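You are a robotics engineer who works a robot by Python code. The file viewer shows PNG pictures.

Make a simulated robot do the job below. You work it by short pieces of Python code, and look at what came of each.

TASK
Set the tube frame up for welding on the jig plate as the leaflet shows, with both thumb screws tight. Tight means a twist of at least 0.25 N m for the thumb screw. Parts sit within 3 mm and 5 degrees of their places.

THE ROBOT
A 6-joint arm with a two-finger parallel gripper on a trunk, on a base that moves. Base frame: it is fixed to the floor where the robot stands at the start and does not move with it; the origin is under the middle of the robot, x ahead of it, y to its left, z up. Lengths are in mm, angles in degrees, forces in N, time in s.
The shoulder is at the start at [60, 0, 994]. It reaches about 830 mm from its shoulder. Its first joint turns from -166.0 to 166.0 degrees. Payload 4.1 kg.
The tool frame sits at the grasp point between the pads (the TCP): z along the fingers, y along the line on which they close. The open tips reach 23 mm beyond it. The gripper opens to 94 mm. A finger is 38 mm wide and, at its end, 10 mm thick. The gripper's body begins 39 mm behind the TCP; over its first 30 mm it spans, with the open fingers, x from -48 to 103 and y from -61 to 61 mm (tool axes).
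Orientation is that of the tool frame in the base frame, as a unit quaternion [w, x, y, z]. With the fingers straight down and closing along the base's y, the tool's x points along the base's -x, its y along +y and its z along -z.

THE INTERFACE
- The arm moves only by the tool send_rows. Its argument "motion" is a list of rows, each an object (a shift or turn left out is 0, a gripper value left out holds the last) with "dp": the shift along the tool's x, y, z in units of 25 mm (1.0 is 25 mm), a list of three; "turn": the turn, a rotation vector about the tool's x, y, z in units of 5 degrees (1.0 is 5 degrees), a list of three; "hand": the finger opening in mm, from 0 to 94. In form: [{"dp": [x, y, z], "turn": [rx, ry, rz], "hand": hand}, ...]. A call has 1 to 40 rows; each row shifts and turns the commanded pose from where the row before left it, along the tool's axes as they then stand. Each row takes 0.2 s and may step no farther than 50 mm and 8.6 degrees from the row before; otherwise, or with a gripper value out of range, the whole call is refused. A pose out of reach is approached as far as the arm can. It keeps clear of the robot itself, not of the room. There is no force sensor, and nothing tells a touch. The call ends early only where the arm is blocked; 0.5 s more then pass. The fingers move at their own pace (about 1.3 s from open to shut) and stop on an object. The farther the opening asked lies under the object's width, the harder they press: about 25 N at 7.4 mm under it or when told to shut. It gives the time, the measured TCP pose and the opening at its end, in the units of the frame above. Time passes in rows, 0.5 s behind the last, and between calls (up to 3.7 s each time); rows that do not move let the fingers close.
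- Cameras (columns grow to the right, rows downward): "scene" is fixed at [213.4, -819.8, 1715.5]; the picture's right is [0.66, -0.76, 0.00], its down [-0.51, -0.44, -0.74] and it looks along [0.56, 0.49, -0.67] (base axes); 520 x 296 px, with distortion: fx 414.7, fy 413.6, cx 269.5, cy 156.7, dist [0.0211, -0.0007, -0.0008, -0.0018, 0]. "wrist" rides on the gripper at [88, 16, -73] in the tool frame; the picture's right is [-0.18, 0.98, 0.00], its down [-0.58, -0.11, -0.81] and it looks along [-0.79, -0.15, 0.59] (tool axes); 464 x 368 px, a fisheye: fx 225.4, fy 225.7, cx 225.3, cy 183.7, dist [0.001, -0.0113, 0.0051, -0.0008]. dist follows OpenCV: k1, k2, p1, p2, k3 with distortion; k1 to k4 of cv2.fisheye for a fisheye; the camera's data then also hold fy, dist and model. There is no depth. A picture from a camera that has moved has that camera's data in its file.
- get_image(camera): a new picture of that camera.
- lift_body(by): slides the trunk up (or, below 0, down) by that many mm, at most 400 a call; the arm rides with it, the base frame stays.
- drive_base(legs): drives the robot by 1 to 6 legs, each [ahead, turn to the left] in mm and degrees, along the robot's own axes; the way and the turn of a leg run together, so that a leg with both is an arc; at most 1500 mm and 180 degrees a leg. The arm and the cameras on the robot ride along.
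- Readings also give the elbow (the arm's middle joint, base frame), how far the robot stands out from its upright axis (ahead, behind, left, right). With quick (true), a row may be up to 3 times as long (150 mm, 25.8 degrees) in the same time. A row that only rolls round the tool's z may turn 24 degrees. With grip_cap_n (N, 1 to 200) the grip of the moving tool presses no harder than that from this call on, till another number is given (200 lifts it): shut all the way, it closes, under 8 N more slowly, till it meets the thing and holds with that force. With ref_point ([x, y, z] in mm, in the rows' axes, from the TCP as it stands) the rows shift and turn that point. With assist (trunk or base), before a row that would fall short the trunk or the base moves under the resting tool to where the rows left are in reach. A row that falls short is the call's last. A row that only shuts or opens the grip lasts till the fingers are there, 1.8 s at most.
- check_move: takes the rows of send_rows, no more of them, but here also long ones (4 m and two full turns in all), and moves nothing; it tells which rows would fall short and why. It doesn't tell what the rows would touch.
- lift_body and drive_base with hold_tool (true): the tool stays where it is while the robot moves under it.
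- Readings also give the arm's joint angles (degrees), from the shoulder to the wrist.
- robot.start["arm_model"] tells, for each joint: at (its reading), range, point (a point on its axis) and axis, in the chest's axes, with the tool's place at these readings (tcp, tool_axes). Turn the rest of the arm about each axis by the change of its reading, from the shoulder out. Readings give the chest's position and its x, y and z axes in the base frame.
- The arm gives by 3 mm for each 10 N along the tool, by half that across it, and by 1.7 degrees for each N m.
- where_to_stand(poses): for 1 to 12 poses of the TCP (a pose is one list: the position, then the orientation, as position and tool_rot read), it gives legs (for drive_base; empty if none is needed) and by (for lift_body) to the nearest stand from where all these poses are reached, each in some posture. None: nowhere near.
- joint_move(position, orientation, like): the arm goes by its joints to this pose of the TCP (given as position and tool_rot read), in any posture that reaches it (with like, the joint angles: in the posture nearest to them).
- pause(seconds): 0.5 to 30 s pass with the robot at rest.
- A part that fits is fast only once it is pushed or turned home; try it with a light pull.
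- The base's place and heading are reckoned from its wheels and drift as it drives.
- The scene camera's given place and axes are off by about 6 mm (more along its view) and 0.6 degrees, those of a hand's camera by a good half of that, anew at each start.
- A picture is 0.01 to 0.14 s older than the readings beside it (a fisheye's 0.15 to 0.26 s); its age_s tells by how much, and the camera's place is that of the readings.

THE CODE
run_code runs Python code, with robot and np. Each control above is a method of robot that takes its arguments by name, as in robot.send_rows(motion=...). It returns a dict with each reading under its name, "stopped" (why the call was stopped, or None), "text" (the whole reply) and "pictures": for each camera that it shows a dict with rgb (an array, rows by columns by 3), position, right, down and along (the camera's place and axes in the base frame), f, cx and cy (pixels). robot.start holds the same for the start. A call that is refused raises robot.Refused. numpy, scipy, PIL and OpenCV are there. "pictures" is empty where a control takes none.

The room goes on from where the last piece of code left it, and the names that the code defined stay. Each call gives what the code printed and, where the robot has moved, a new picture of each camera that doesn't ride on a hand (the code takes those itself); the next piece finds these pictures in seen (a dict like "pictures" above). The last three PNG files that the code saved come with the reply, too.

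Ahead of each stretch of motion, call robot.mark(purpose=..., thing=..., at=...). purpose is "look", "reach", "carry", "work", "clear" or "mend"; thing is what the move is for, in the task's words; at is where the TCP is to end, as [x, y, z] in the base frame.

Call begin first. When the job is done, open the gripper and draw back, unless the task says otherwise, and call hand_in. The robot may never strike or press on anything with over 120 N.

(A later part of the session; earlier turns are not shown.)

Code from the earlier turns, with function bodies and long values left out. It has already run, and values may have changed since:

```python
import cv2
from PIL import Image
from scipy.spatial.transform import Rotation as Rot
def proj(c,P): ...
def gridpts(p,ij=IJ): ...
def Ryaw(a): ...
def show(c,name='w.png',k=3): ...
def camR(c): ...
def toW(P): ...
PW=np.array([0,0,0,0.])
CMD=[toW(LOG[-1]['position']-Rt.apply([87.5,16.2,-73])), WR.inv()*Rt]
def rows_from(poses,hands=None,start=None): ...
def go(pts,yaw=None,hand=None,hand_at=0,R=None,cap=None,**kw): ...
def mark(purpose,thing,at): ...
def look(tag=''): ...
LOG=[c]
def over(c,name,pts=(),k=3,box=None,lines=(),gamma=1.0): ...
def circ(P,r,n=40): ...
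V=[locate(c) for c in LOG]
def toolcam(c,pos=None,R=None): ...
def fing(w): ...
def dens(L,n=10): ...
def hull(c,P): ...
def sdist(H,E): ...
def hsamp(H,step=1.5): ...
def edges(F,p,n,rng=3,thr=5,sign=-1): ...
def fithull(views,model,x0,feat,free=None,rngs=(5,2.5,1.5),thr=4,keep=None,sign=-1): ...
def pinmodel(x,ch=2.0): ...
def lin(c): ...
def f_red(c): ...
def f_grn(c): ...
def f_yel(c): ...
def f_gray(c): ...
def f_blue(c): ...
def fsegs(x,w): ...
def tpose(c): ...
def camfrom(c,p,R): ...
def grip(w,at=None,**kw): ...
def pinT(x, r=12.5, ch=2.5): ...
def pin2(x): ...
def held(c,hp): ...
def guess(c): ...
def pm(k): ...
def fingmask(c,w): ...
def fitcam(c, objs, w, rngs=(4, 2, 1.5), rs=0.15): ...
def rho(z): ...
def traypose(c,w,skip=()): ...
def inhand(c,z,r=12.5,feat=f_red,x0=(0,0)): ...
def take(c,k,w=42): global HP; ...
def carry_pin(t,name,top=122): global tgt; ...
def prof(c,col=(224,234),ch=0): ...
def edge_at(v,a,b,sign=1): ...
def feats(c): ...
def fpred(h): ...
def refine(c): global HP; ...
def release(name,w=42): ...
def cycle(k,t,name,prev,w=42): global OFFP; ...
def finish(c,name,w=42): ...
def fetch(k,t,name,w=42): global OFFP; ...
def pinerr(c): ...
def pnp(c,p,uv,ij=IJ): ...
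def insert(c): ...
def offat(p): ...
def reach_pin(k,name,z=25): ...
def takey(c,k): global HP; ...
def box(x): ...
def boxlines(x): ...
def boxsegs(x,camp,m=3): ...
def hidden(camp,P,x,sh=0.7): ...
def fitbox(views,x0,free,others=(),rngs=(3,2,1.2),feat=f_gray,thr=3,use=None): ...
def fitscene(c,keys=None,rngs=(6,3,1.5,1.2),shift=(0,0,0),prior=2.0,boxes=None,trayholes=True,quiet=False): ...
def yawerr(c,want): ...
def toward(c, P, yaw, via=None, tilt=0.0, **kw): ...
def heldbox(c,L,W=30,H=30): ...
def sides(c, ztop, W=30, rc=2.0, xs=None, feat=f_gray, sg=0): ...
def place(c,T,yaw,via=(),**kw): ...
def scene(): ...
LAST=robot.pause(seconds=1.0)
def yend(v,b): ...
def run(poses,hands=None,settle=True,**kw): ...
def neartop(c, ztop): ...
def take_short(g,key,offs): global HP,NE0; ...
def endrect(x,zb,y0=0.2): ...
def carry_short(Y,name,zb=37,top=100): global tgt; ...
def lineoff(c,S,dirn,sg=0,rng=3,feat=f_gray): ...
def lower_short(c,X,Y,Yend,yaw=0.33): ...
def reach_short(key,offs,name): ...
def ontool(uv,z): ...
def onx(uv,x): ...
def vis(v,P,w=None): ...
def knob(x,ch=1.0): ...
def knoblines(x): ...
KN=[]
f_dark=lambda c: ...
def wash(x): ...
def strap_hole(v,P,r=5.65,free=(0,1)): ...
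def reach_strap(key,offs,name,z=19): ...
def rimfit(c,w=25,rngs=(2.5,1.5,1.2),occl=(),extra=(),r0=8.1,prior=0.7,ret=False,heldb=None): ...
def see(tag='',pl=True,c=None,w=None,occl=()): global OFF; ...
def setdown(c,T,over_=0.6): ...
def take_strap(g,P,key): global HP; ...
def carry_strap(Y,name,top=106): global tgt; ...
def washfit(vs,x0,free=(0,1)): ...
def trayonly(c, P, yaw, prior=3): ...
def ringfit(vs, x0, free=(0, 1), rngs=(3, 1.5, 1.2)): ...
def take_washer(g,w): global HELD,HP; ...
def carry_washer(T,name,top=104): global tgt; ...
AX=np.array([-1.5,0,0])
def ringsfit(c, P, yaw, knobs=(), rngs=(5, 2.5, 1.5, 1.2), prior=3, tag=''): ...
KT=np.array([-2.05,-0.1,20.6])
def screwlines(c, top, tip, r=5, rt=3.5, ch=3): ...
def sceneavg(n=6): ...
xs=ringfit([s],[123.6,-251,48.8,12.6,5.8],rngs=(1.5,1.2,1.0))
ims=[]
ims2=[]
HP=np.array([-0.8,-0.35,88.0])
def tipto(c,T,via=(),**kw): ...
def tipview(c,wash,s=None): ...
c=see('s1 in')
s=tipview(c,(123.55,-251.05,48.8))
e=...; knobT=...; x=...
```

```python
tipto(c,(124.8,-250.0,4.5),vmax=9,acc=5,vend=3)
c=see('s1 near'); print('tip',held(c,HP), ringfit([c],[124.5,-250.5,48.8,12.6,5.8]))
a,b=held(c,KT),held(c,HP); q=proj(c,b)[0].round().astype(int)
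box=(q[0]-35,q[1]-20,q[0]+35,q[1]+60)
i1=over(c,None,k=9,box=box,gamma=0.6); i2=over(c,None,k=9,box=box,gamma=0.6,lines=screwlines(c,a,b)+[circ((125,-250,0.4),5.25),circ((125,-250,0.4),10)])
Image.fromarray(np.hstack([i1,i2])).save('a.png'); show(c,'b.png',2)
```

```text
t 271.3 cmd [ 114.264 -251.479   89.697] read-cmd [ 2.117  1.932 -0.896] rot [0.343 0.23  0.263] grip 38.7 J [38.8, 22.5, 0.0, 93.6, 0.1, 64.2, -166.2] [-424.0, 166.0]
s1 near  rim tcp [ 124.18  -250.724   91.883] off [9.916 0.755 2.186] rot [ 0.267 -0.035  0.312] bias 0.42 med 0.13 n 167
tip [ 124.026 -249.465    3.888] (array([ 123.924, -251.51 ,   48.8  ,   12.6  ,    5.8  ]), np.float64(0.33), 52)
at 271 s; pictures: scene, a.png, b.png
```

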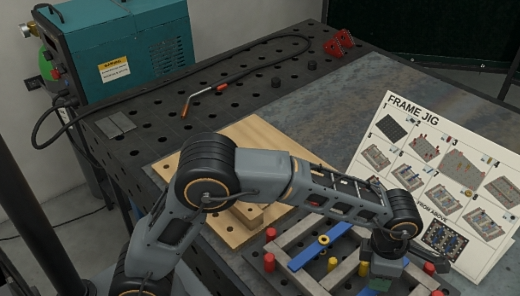

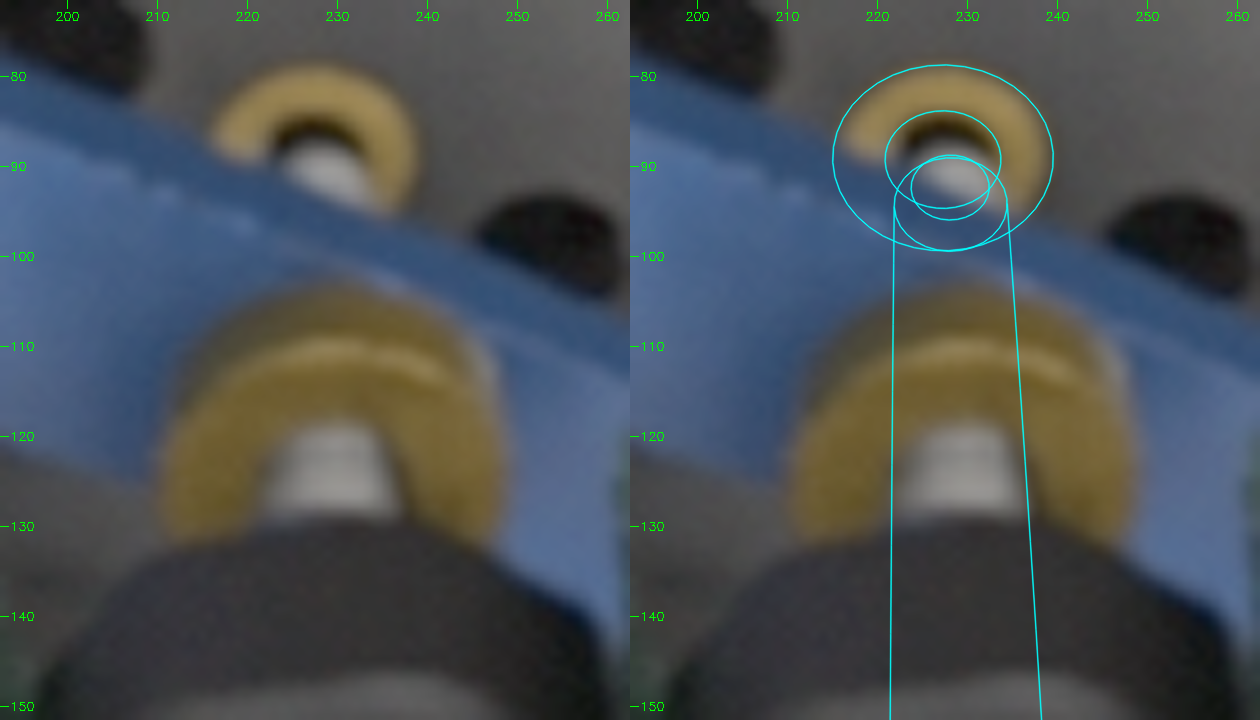

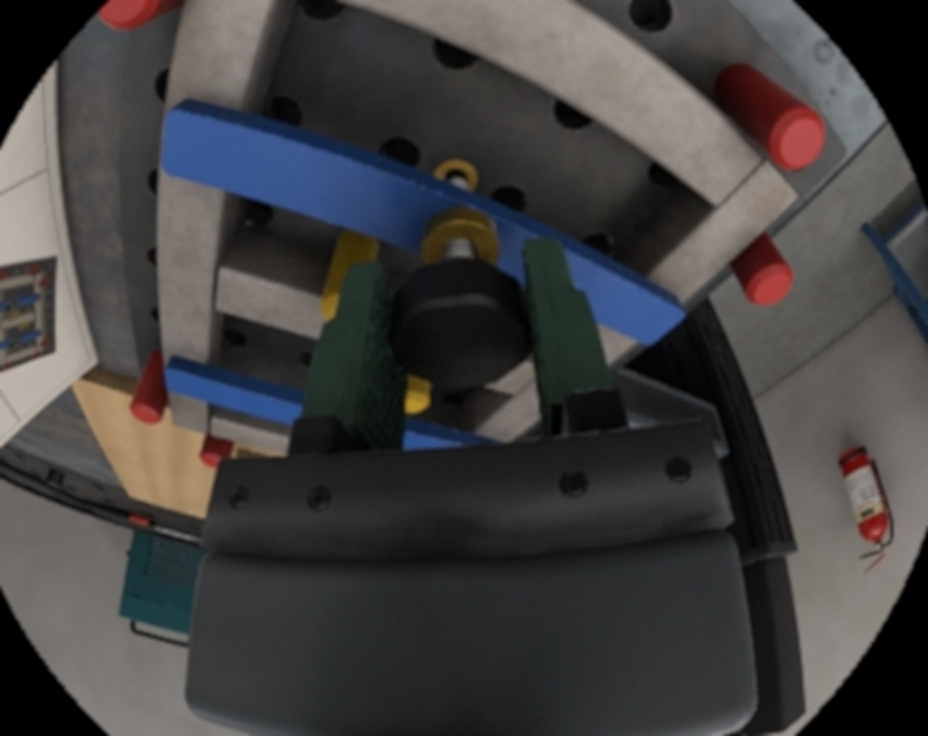

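```python
def insview(c,I,name='a.png',gamma=0.6):
    a,b=held(c,KT),held(c,HP); box=(193,70,263,150)
    i1=over(c,None,k=9,box=box,gamma=gamma); i2=over(c,None,k=9,box=box,gamma=gamma,lines=screwlines(c,a,b)+[circ((*I,0.4),5.25),circ((*I,0.4),10),circ((*I,48.8),12.7)])
    Image.fromarray(np.hstack([i1,i2])).save(name)
p0=CMD[0].copy()
run([(p0+[0.7,-0.2,-1.5],CMD[1]),(p0+[0.8,-0.2,-3.5],CMD[1]),(p0+[0.8,-0.2,-5.5],CMD[1]),(p0+[0.8,-0.2,-7.5],CMD[1])])
c=see('s1 mouth'); print('tip',held(c,HP),'knob',held(c,KT)); insview(c,(125,-250))
x,e,Es=fithull([toolcam(c)],knobT,KT,f_dark,free=[0,1],rngs=(3,2,1.5),keep=lambda c,e,n:np.abs(n[:,1])>0.5); print(x,e)
```

```text
t 272.4 cmd [ 115.064 -251.679   82.197] read-cmd [3.594 2.456 1.204] rot [0.237 0.274 0.321] grip 38.7 J [38.7, 23.2, 0.0, 93.7, 0.0, 63.5, -166.1] [-424.0, 166.0]
s1 mouth  rim tcp [ 125.244 -250.657   85.653] off [10.18   1.021  3.456] rot [0.27  0.081 0.266] bias 0.44 med 0.13 n 171
tip [ 124.912 -249.394   -2.342] knob [ 124.053 -248.868   65.063]
[-2.039 -0.284 20.6  ] 0.23119937335339358
at 272 s; pictures: scene, a.png
```

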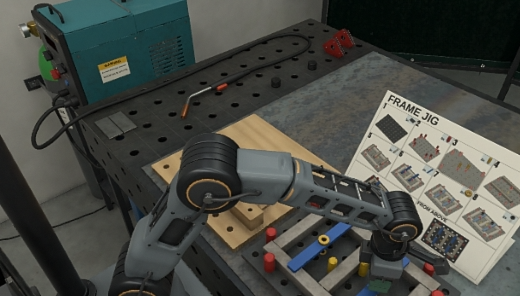

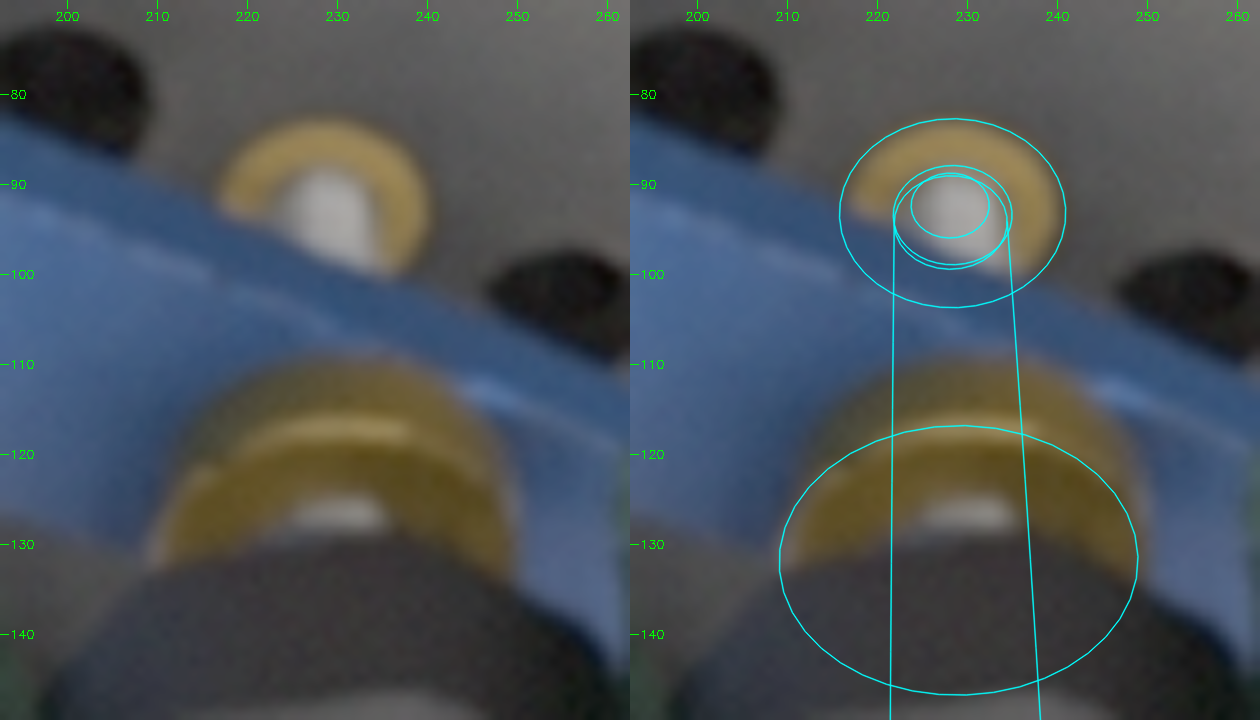

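```python
def twistposes(deg,d=(0,0,0),step=20,start=None,lead=None):
    p0,Ra=start or CMD; a=abs(deg)
    for n in range(1,100):
        v=np.minimum(np.minimum(np.arange(1,n+1),np.arange(n,0,-1))*step/2.5,step)
        if v.sum()>=a: break
    f=np.cumsum(v)/v.sum(); ld=np.zeros(3) if lead is None else np.array(lead,float)
    return [(p0+ld*min(1,(i+1)/2)+np.array(d,float)*g,Ra*Rot.from_euler('z',deg*g,degrees=True)) for i,g in enumerate(f)]
def yawof(R): 
    x=R.apply([1,0,0]); return np.degrees(np.arctan2(-x[1],-x[0]))
def knobfit(c,K=None):
    x,e,Es=fithull([toolcam(c)],knobT,KT if K is None else K,f_dark,free=[0,1],rngs=(3,2,1.5),keep=lambda c,e,n:np.abs(n[:,1])>0.5); return x,round(e,2)
def status(tag,I):
    c=see(tag); p,R=tpose(c); print('  axis',held(c,AX),'knob',held(c,KT),'knobfit',knobfit(c),'yaw',round(yawof(R),2),'cmd yaw',round(yawof(CMD[1]),2),'w',c['read']['grip_width']); insview(c,I); show(c,'b.png',2); return c
mark('work','first thumb screw',(125,-250,83))
ps=twistposes(165,(0,0,-0.8),step=16,lead=(0.6,-0.5,-2.0))
print(robot.check_move(motion=rows_from(ps,None))['text'])
run(ps)
c=status('s1 t1',(125,-250))
```

```text
every row is in reach
t 275.2 cmd [ 115.664 -252.179   79.397] read-cmd [2.159 1.726 4.904] rot [-0.059 -0.221  0.55 ] grip 38.7 J [38.7, 23.2, 0.0, 93.7, 0.1, 62.9, -1.5] [-424.0, 166.0]
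s1 t1  rim tcp [ 122.518 -249.27    89.189] off [6.854 2.908 9.792] rot [-0.074  0.105  0.34 ] bias -0.81 med 0.52 n 70
  axis [ 123.706 -250.187   89.188] knob [ 124.042 -250.629   68.588] knobfit (array([-2.199, -0.066, 20.6  ]), 0.27) yaw -37.66 cmd yaw -38.0 w 38.7
at 275 s; pictures: scene, a.png, b.png
```

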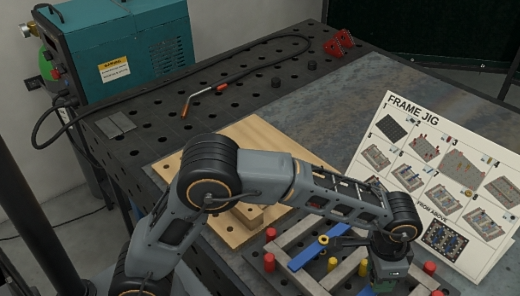

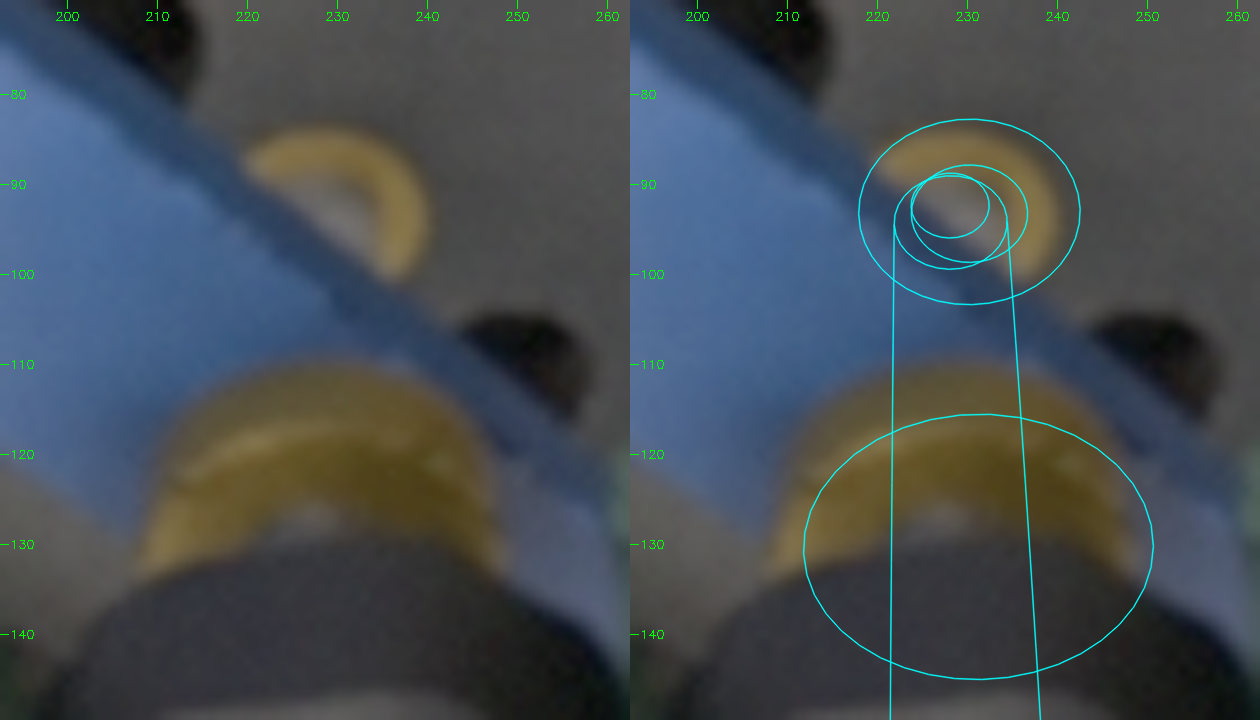

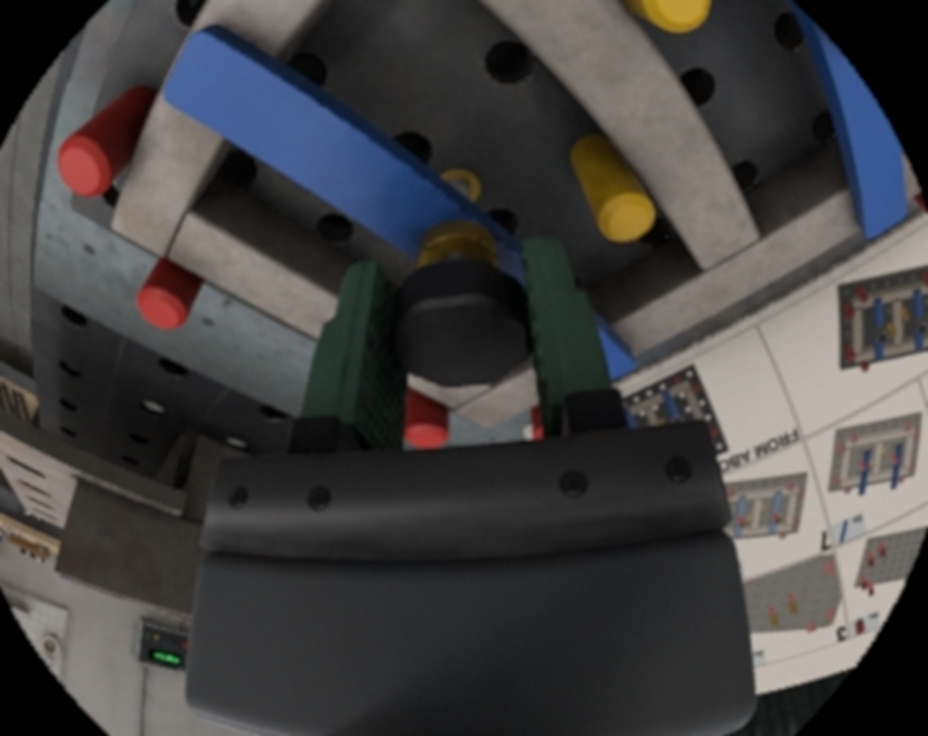

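```python
V.pop()
def refit(c,axis,yaw=None):
    R=c['cmd'][1] if yaw is None else Ryaw(yaw); R=Rot.from_euler('z',0.3,degrees=True)*R
    best=None
    import io,contextlib
    g0=camfrom(c,np.array(axis,float)-R.apply(AX),R)
    g=rimfit(g0,c['read']['grip_width'],rngs=(4,3,2,1.2)); return g
c=refit(c,(125,-250,85.5)); V.append(c)
print('  axis',held(c,AX),'knob',held(c,KT),'tip',held(c,HP)); insview(c,(125,-250)); over(c,'b.png',pts=c['e'],k=2)
```

```text
rim tcp [ 122.557 -250.547   84.881] off [6.893 1.632 5.484] rot [-0.018  0.072  0.235] bias 0.33 med 0.39 n 68
  axis [ 123.742 -251.466   84.879] knob [ 124.09  -251.888   64.279] tip [ 122.864 -251.342   -3.12 ]
at 275 s; pictures: a.png, b.png
```

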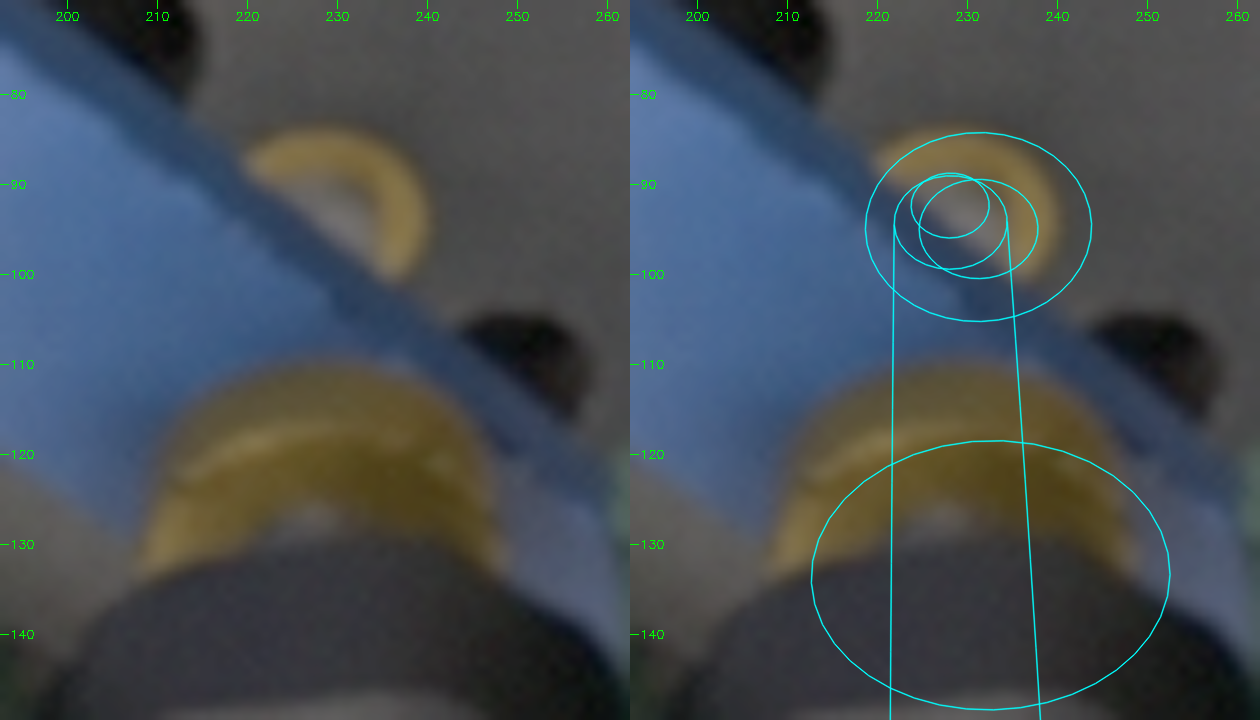

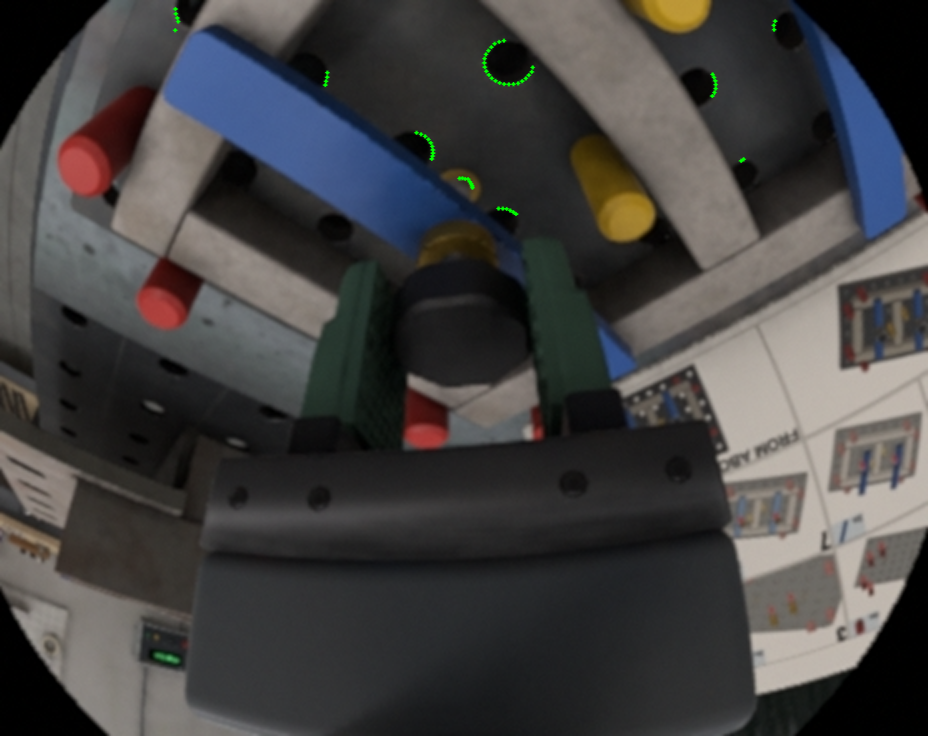

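```python
V.pop()
c0=look('s1 t1b'); c0['given']=(c0['position'].copy(),camR(c0)); print(c0['read']['t'],c0.get('age_s'),toW(c0['read']['position'])-CMD[0],c0['read']['joint angles'])
c=refit(c0,(125,-250,85.5)); V.append(c)
print('  axis',held(c,AX),'knob',held(c,KT),'tip',held(c,HP)); insview(c,(125,-250)); over(c,'b.png',pts=c['e'],k=2,lines=[circ(q,8) for q in gridpts(PW) if np.linalg.norm(q[:2]-[110,-220])<130])
```

```text
275.2 0.191 [2.159 1.726 4.904] [38.7, 23.2, 0.0, 93.7, 0.1, 62.9, -1.5]
  rim tcp [ 122.593 -249.435   89.26 ] off [6.929 2.744 9.863] rot [-0.051  0.092  0.259] bias -0.85 med 0.51 n 65
  axis [ 123.779 -250.353   89.259] knob [ 124.12  -250.787   68.659] tip [ 122.87  -250.279    1.26 ]
at 275 s; pictures: a.png, b.png
```

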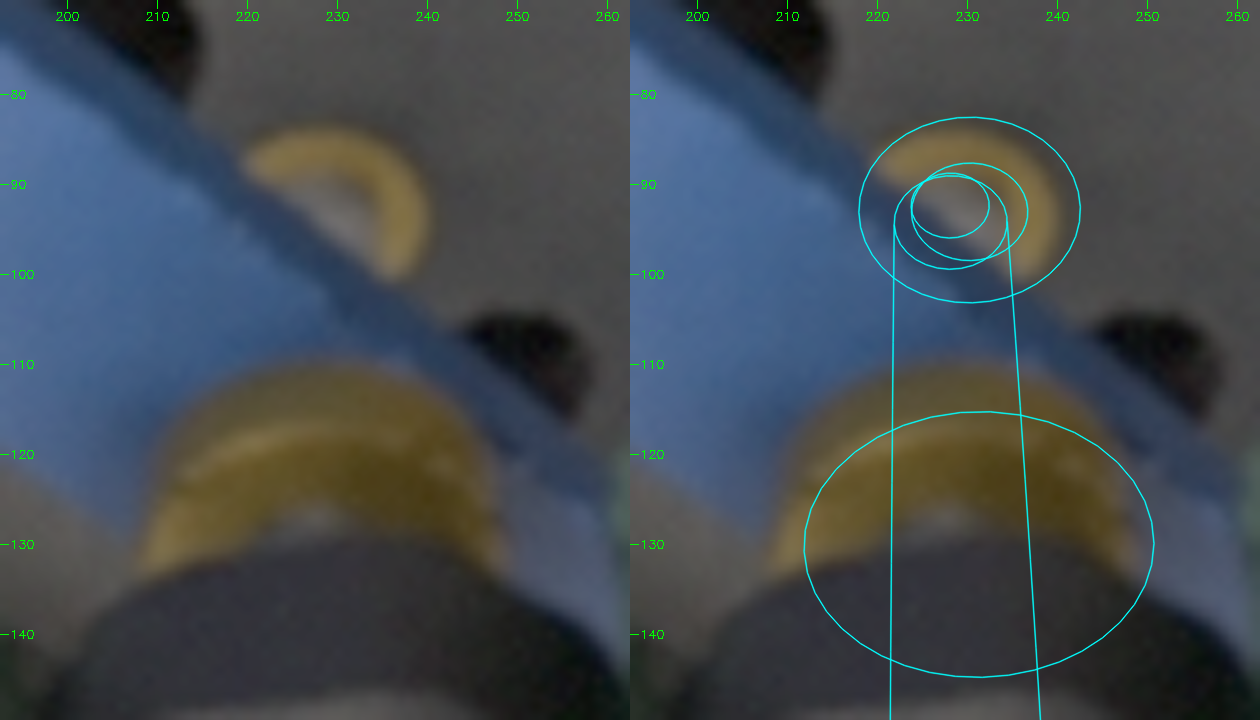

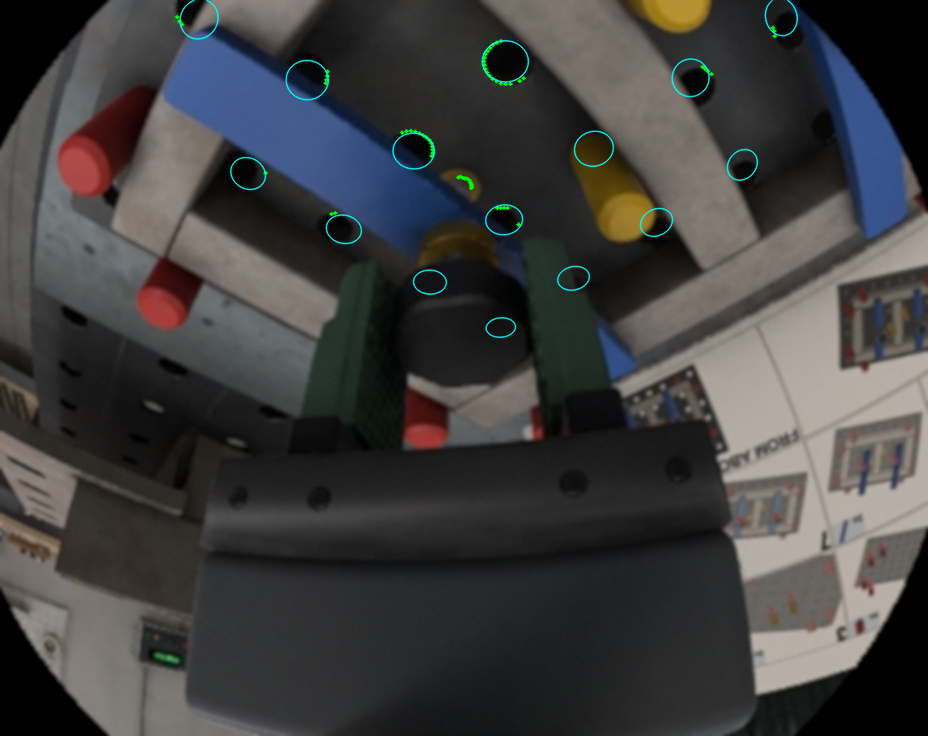

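```python
V.pop()
def status(tag,I,wait=0.5):
    global LAST
    if wait: LAST=robot.pause(seconds=wait)
    c=see(tag); p,R=tpose(c); print('  axis',held(c,AX),'knob',held(c,KT),'knobfit',knobfit(c),'yaw',round(yawof(R),2),'cmd yaw',round(yawof(CMD[1]),2),'w',c['read']['grip_width'],'read-cmd',toW(c['read']['position'])-CMD[0],c['read']['joint angles'])
    insview(c,I); over(c,'b.png',pts=c['e'],k=2); return c
c=status('s1 t1c',(125,-250))
```

```text
s1 t1c  rim tcp [ 124.611 -249.31    85.065] off [8.947 2.869 5.668] rot [-0.192  0.003  0.442] bias 0.39 med 0.15 n 131
  axis [ 125.8   -250.224   85.068] knob [ 126.175 -250.707   64.469] knobfit (array([-2.111, -0.208, 20.6  ]), 0.23) yaw -37.56 cmd yaw -38.0 w 38.7 read-cmd [2.159 1.726 4.904] [38.7, 23.2, 0.0, 93.8, 0.1, 62.9, -1.5]
at 276 s; pictures: scene, a.png, b.png
```

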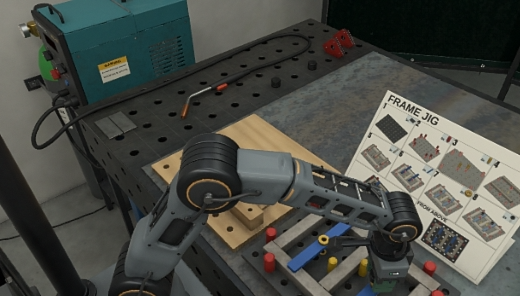

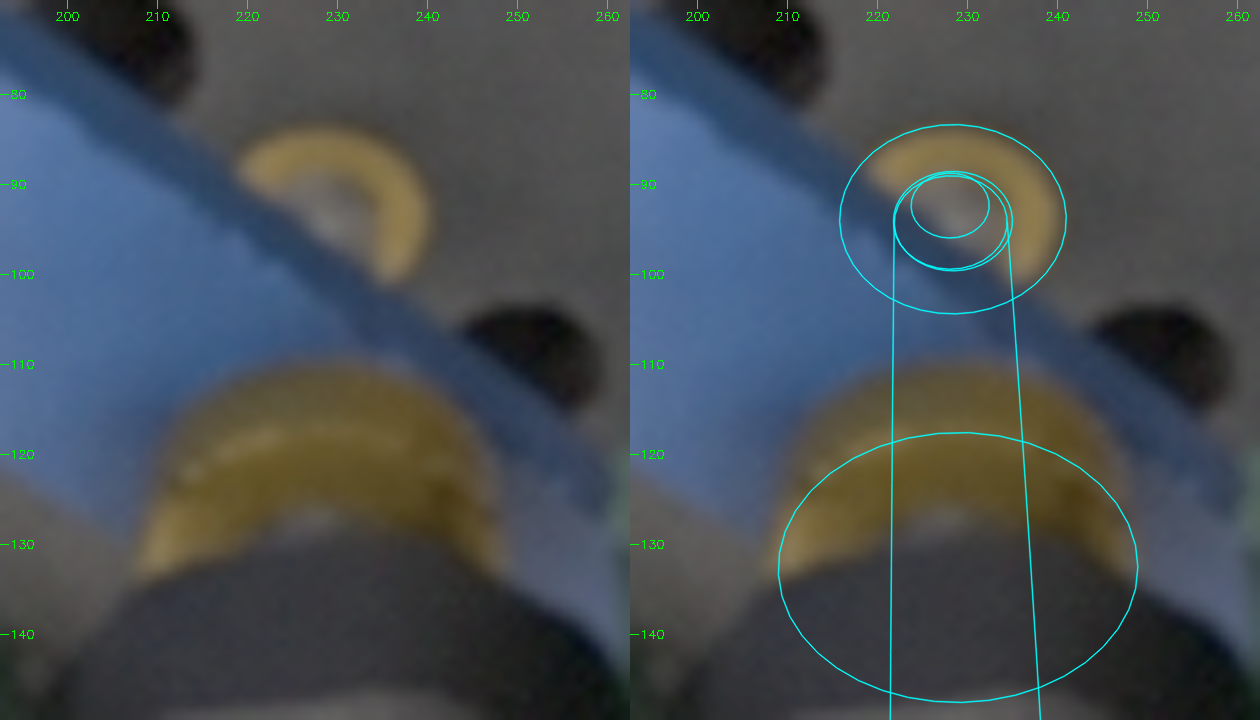

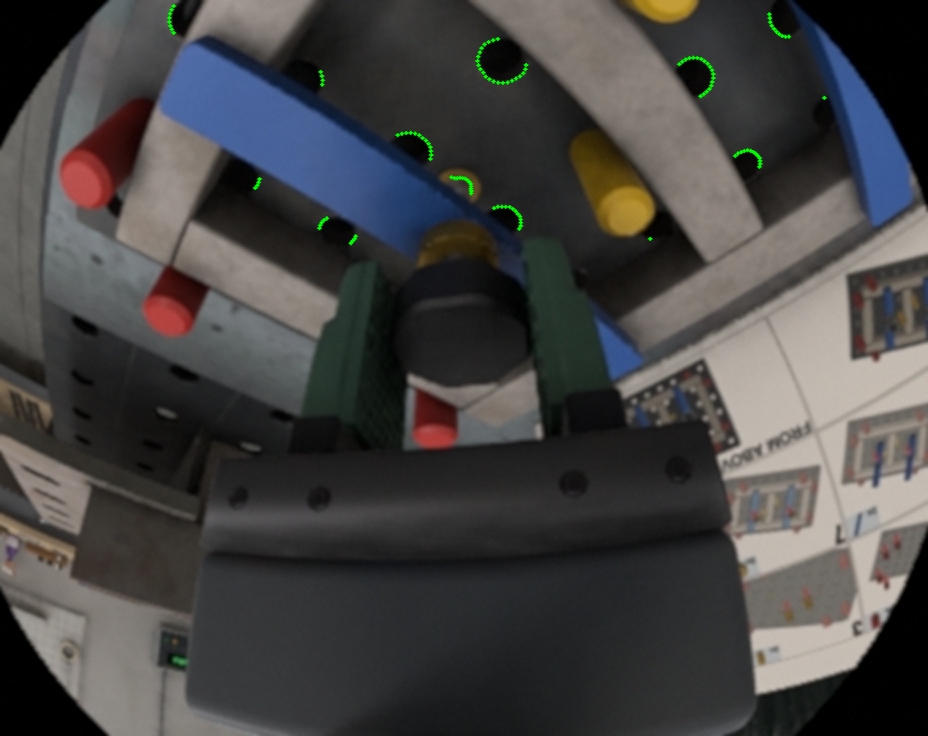

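```python
cand=[]
for i,v in enumerate(LOG):
    if v.get('model')!='fisheye' or 'read' not in v: continue
    try: g_=guess(v)
    except Exception as e: continue
    for kk in (0,1):
        Pn=np.array([KN[kk][0],KN[kk][1],36]); d=Pn-g_['position']; q=proj(g_,Pn)[0]; el=np.degrees(np.arcsin(-d[2]/np.linalg.norm(d)))
        if 5<q[0]<458 and 5<q[1]<362 and np.hypot(q[0]-225,q[1]-184)<235 and not fingmask(v,v['read']['grip_width'])[int(q[1]),int(q[0])] and el<33: cand.append((np.linalg.norm(d),el,i,kk,q))
cand.sort(key=lambda t:t[0]); print([(round(a),round(b),i,k) for a,b,i,k,q in cand[:30]])
ims=[];used=set()
for a,b,i,kk,q in cand:
    if i in used or i-1 in used or i+1 in used: continue
    used.add(i); im=np.pad(LOG[i]['rgb'],((40,40),(40,40),(0,0)))[int(q[1]):int(q[1])+80,int(q[0]):int(q[0])+80]
    ims.append(cv2.resize((255*(im/255.)**0.6).astype(np.uint8),None,fx=5,fy=5,interpolation=cv2.INTER_CUBIC))
    if len(ims)==6: break
Image.fromarray(np.vstack([np.hstack(ims[:3]),np.hstack(ims[3:6])])).save('a.png'); print(used)
```

```text
[(128, 26, 91, 1), (128, 26, 90, 1), (148, 25, 48, 1), (148, 25, 49, 1), (148, 28, 42, 0), (151, 30, 41, 0), (182, 33, 125, 1), (186, 33, 124, 1), (188, 22, 42, 1), (191, 23, 41, 1), (192, 18, 44, 1), (192, 19, 48, 0), (192, 19, 49, 0), (194, 18, 43, 1), (199, 29, 40, 1), (216, 20, 9, 0), (217, 20, 7, 0), (217, 21, 8, 0), (218, 21, 10, 0), (222, 32, 69, 1), (222, 24, 6, 0), (225, 16, 14, 0), (227, 15, 19, 1), (243, 14, 44, 0), (245, 14, 43, 0), (246, 14, 39, 1), (257, 17, 9, 1), (258, 18, 8, 1), (258, 17, 7, 1), (259, 18, 10, 1)]
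{40, 42, 44, 48, 91, 125}
at 276 s; pictures: a.png
```

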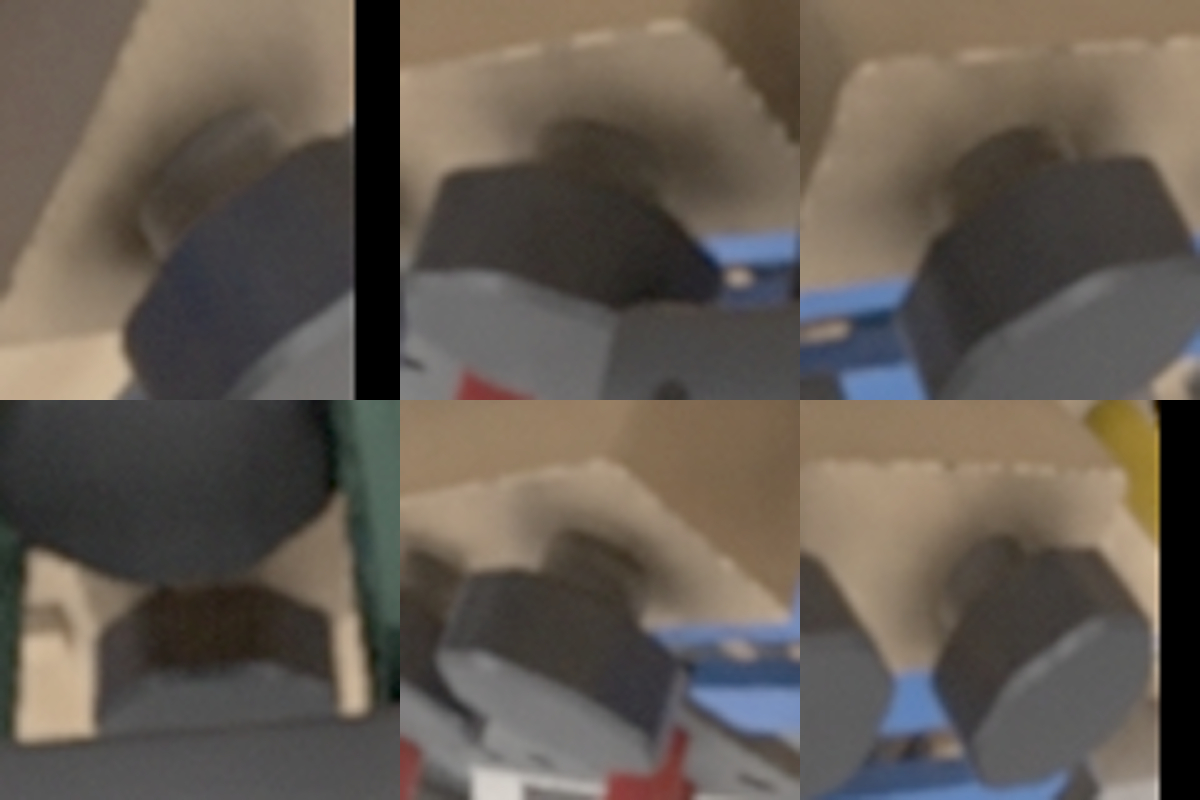

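```python
run(twistposes(167,(-0.2,0,-0.6),step=22))
c=status('s1 t2',(125,-250))
```

```text
t 278.0 cmd [ 115.464 -252.179   78.797] read-cmd [1.95  3.183 3.404] rot [0.034 0.227 0.459] grip 38.7 J [38.7, 23.2, 0.0, 94.0, -0.1, 63.0, 165.8] [-424.0, 166.0]
s1 t2  rim tcp [ 125.804 -250.384   84.438] off [10.34   1.794  5.641] rot [0.136 0.166 0.359] bias 0.25 med 0.2 n 282
  axis [ 124.44  -249.759   84.444] knob [ 123.922 -249.39    63.846] knobfit (array([-2.156, -0.162, 20.6  ]), 0.24) yaw 155.36 cmd yaw 155.0 w 38.7 read-cmd [1.95  3.183 3.404] [38.7, 23.2, 0.0, 94.0, -0.1, 63.0, 165.9]
at 278 s; pictures: scene, a.png, b.png
```

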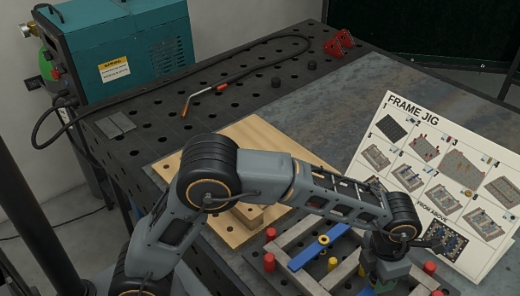

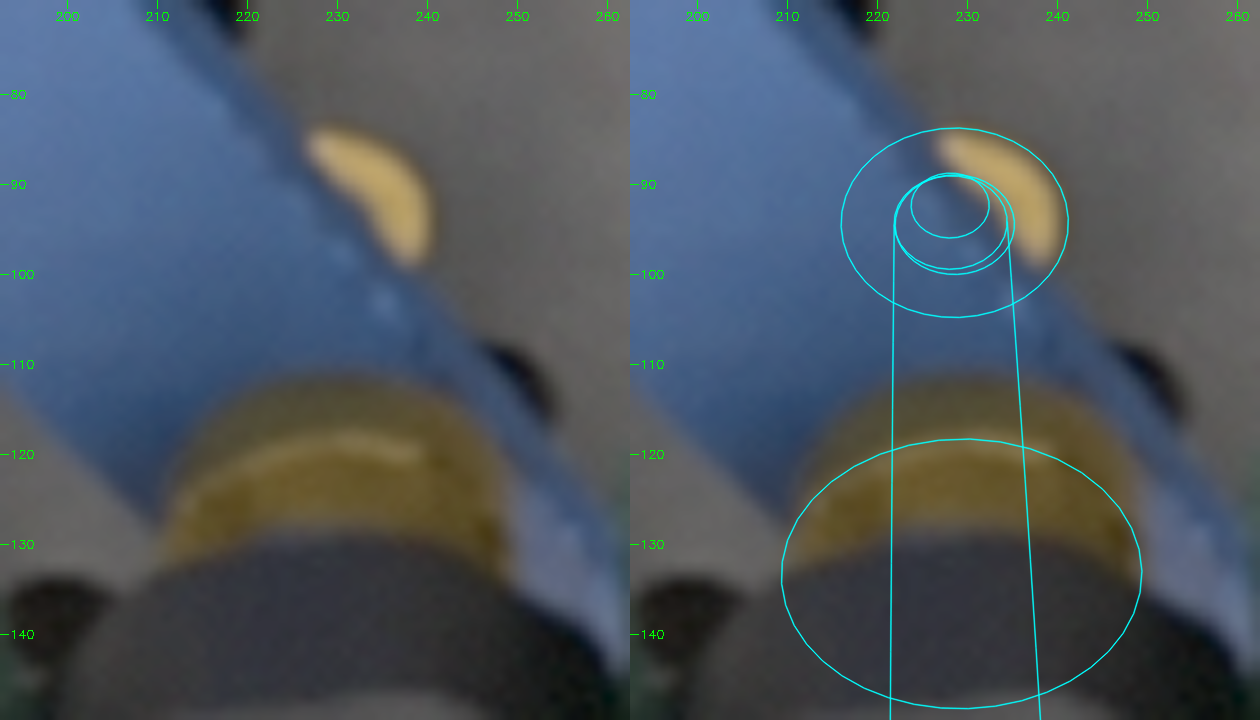

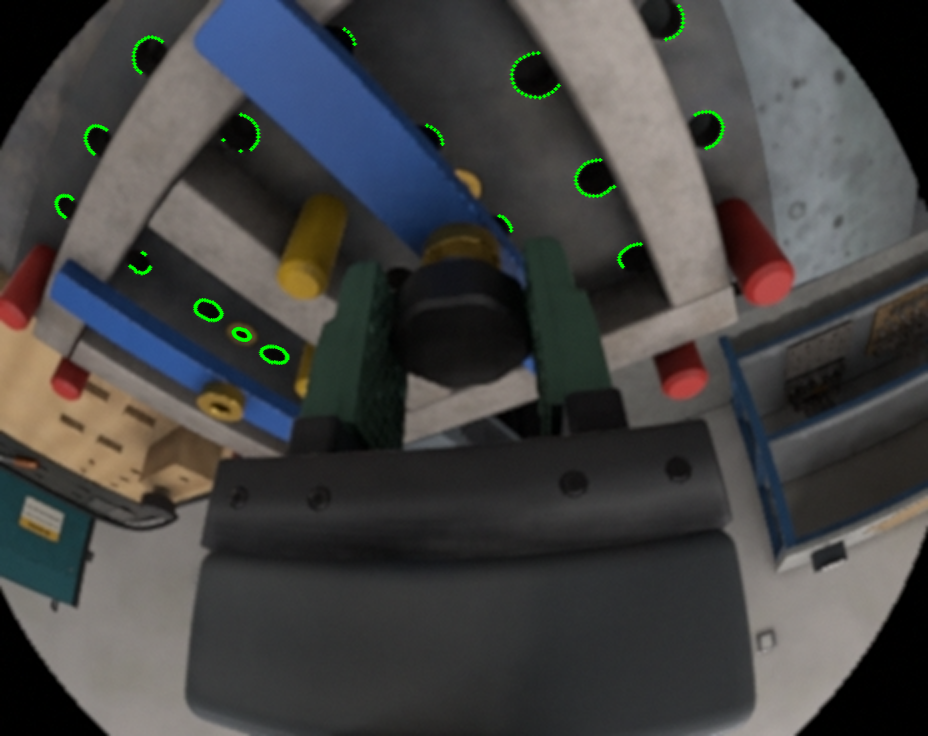

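```python
def unwind(deg=315,dz=2.5,w=50,d=(0,0,0)):
    p=CMD[0]+[0,0,dz]
    ps=([(p,CMD[1])] if dz else [])+[(p,CMD[1])]; hs=[None]*(len(ps)-1)+[w]
    tw=twistposes(-deg,d,step=23.5,start=(p,CMD[1]))
    run(ps+tw,hs+[None]*len(tw))
unwind()
c=status('s1 open',(125,-250))
x,e,Es=fithull([c],knob,[125,-250,18.6,20,63.9,80.5],f_dark,free=[0,1,3],rngs=(3,2,1.5)); print(x,e)
over(c,'a.png',k=6,box=(160,90,310,220),pts=Es[0],lines=knoblines(x),gamma=0.5)
```

```text
t 282.8 cmd [ 115.464 -252.179   81.297] read-cmd [2.585 1.556 0.104] rot [0.177 0.295 0.591] grip 49.7 J [38.8, 23.5, 0.0, 93.8, -0.1, 63.0, -149.4] [-424.0, 166.0]
s1 open  rim tcp [ 125.416 -253.009   82.319] off [ 9.952 -0.83   1.022] rot [0.075 0.06  0.228] bias 0.45 med 0.11 n 99
  axis [ 124.897 -251.601   82.321] knob [ 124.779 -251.024   61.722] knobfit (array([-6.408, -0.558, 20.6  ]), 0.47) yaw 110.23 cmd yaw 110.0 w 49.7 read-cmd [2.486 1.542 0.104] [38.8, 23.5, 0.0, 93.8, -0.1, 62.9, -149.2]
[ 124.441 -248.78    18.6     18.501   63.9     80.5  ] 0.2209208531135367
at 283 s; pictures: scene, b.png, a.png
```

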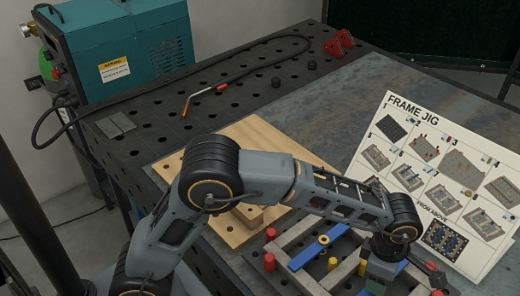

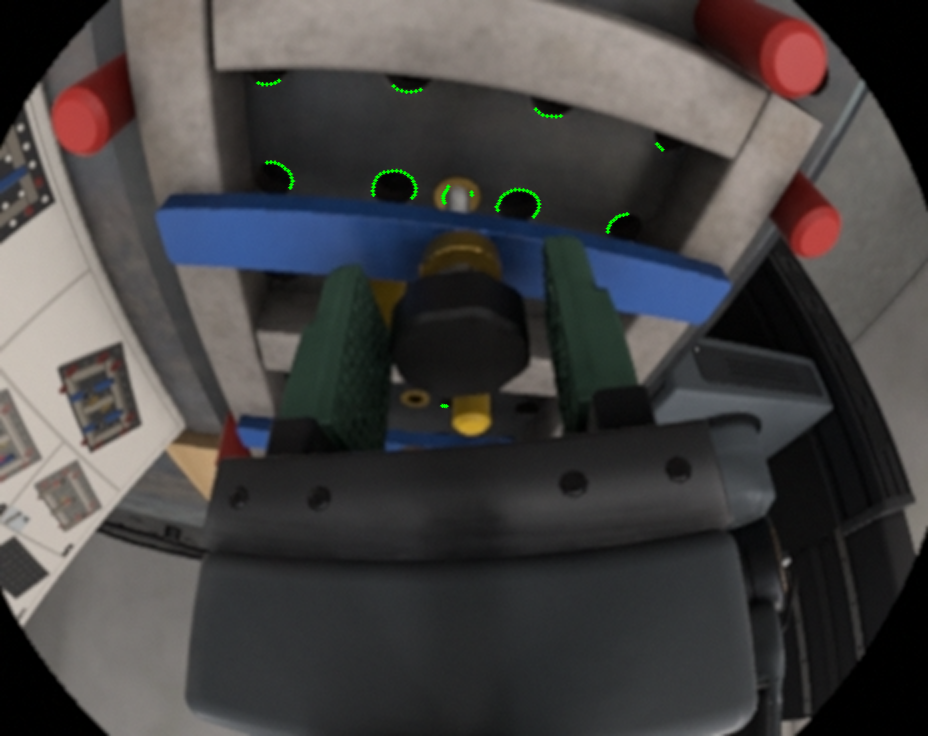

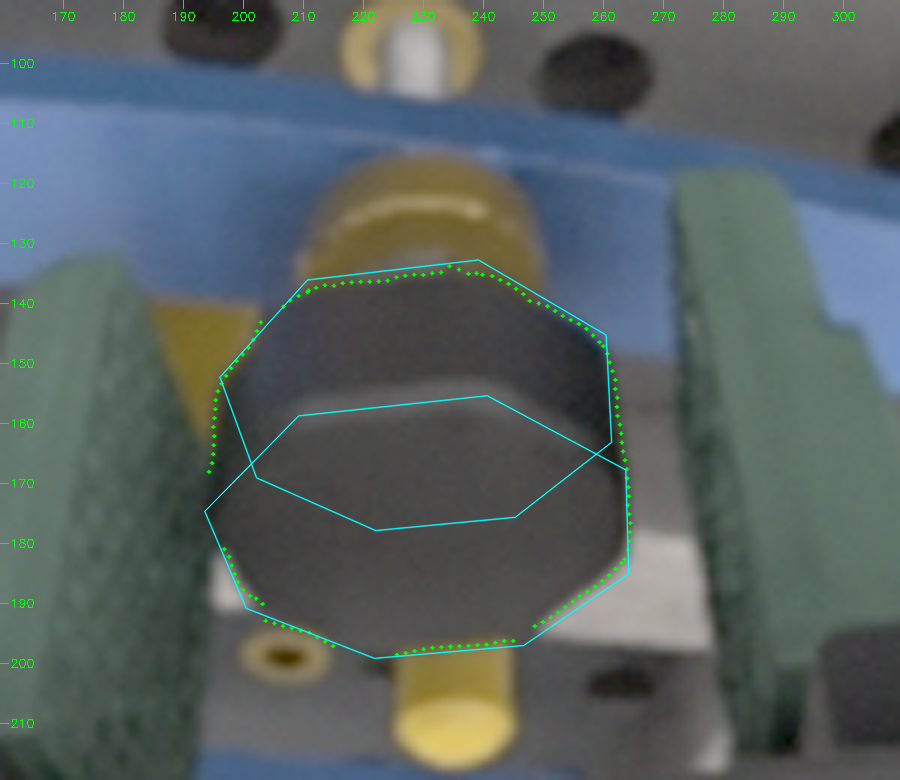

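```python
def knobworld(c,I,z0=64,rot=None):
    rot=(yawof(c['cmd'][1])+0.3)%45 if rot is None else rot
    m=lambda x:knob([x[0],x[1],x[2],x[3],x[4],x[4]+16.3])
    M=fingmask(c,c['read']['grip_width'])
    kp=(lambda c,e,n:np.abs(n[:,1])>0.45) if c['read']['grip_width']<44 else None
    x,e,Es=fithull([c],m,[I[0],I[1],18.6,rot,z0],f_dark,free=[3,4],rngs=(4,2,1.5),keep=kp)
    print('  knob z0',round(x[4],2),'rot vs hand',round((x[3]-yawof(tpose(c)[1])+22.5)%45-22.5,1),'res',round(e,2)); 
    over(c,'a.png',k=6,box=(160,80,310,220),pts=Es[0],lines=knoblines([x[0],x[1],x[2],x[3],x[4],x[4]+16.3]),gamma=0.5); return x
knobworld(c,(125,-250),65)
grip(0,at=CMD[0]+[0,1.6,0])
run(twistposes(315,(0,0,-1.2),step=22))
c=status('s1 t3',(125,-250)); x=knobworld(c,(125,-250),64)
```

```text
knob z0 65.21 rot vs hand -1.8 res 0.41
t 284.3 cmd [ 115.464 -250.579   81.297] read-cmd [ 1.865  2.177 -0.896] rot [0.079 0.354 0.268] grip 37.8 J [38.6, 23.4, 0.0, 94.0, -0.2, 62.9, -148.9] [-424.0, 166.0]
t 287.9 cmd [ 115.464 -250.579   80.097] read-cmd [ 1.624  1.032 -0.696] rot [-0.21   0.147  0.206] grip 37.8 J [38.6, 23.3, 0.0, 94.4, -0.3, 62.3, 166.1] [-424.0, 166.0]
s1 t3  rim tcp [ 126.401 -250.67    80.881] off [10.938 -0.091  0.784] rot [-0.102  0.02   0.215] bias 0.31 med 0.19 n 273
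  axis [ 125.04  -250.041   80.88 ] knob [ 124.575 -249.757   60.28 ] knobfit (array([-6.416, -0.48 , 20.6  ]), 0.31) yaw 155.21 cmd yaw 155.0 w 37.8 read-cmd [ 1.624  1.032 -0.696] [38.6, 23.3, 0.0, 94.4, -0.3, 62.3, 166.2]
  knob z0 63.92 rot vs hand -3.2 res 0.36
at 288 s; pictures: scene, b.png, a.png
```

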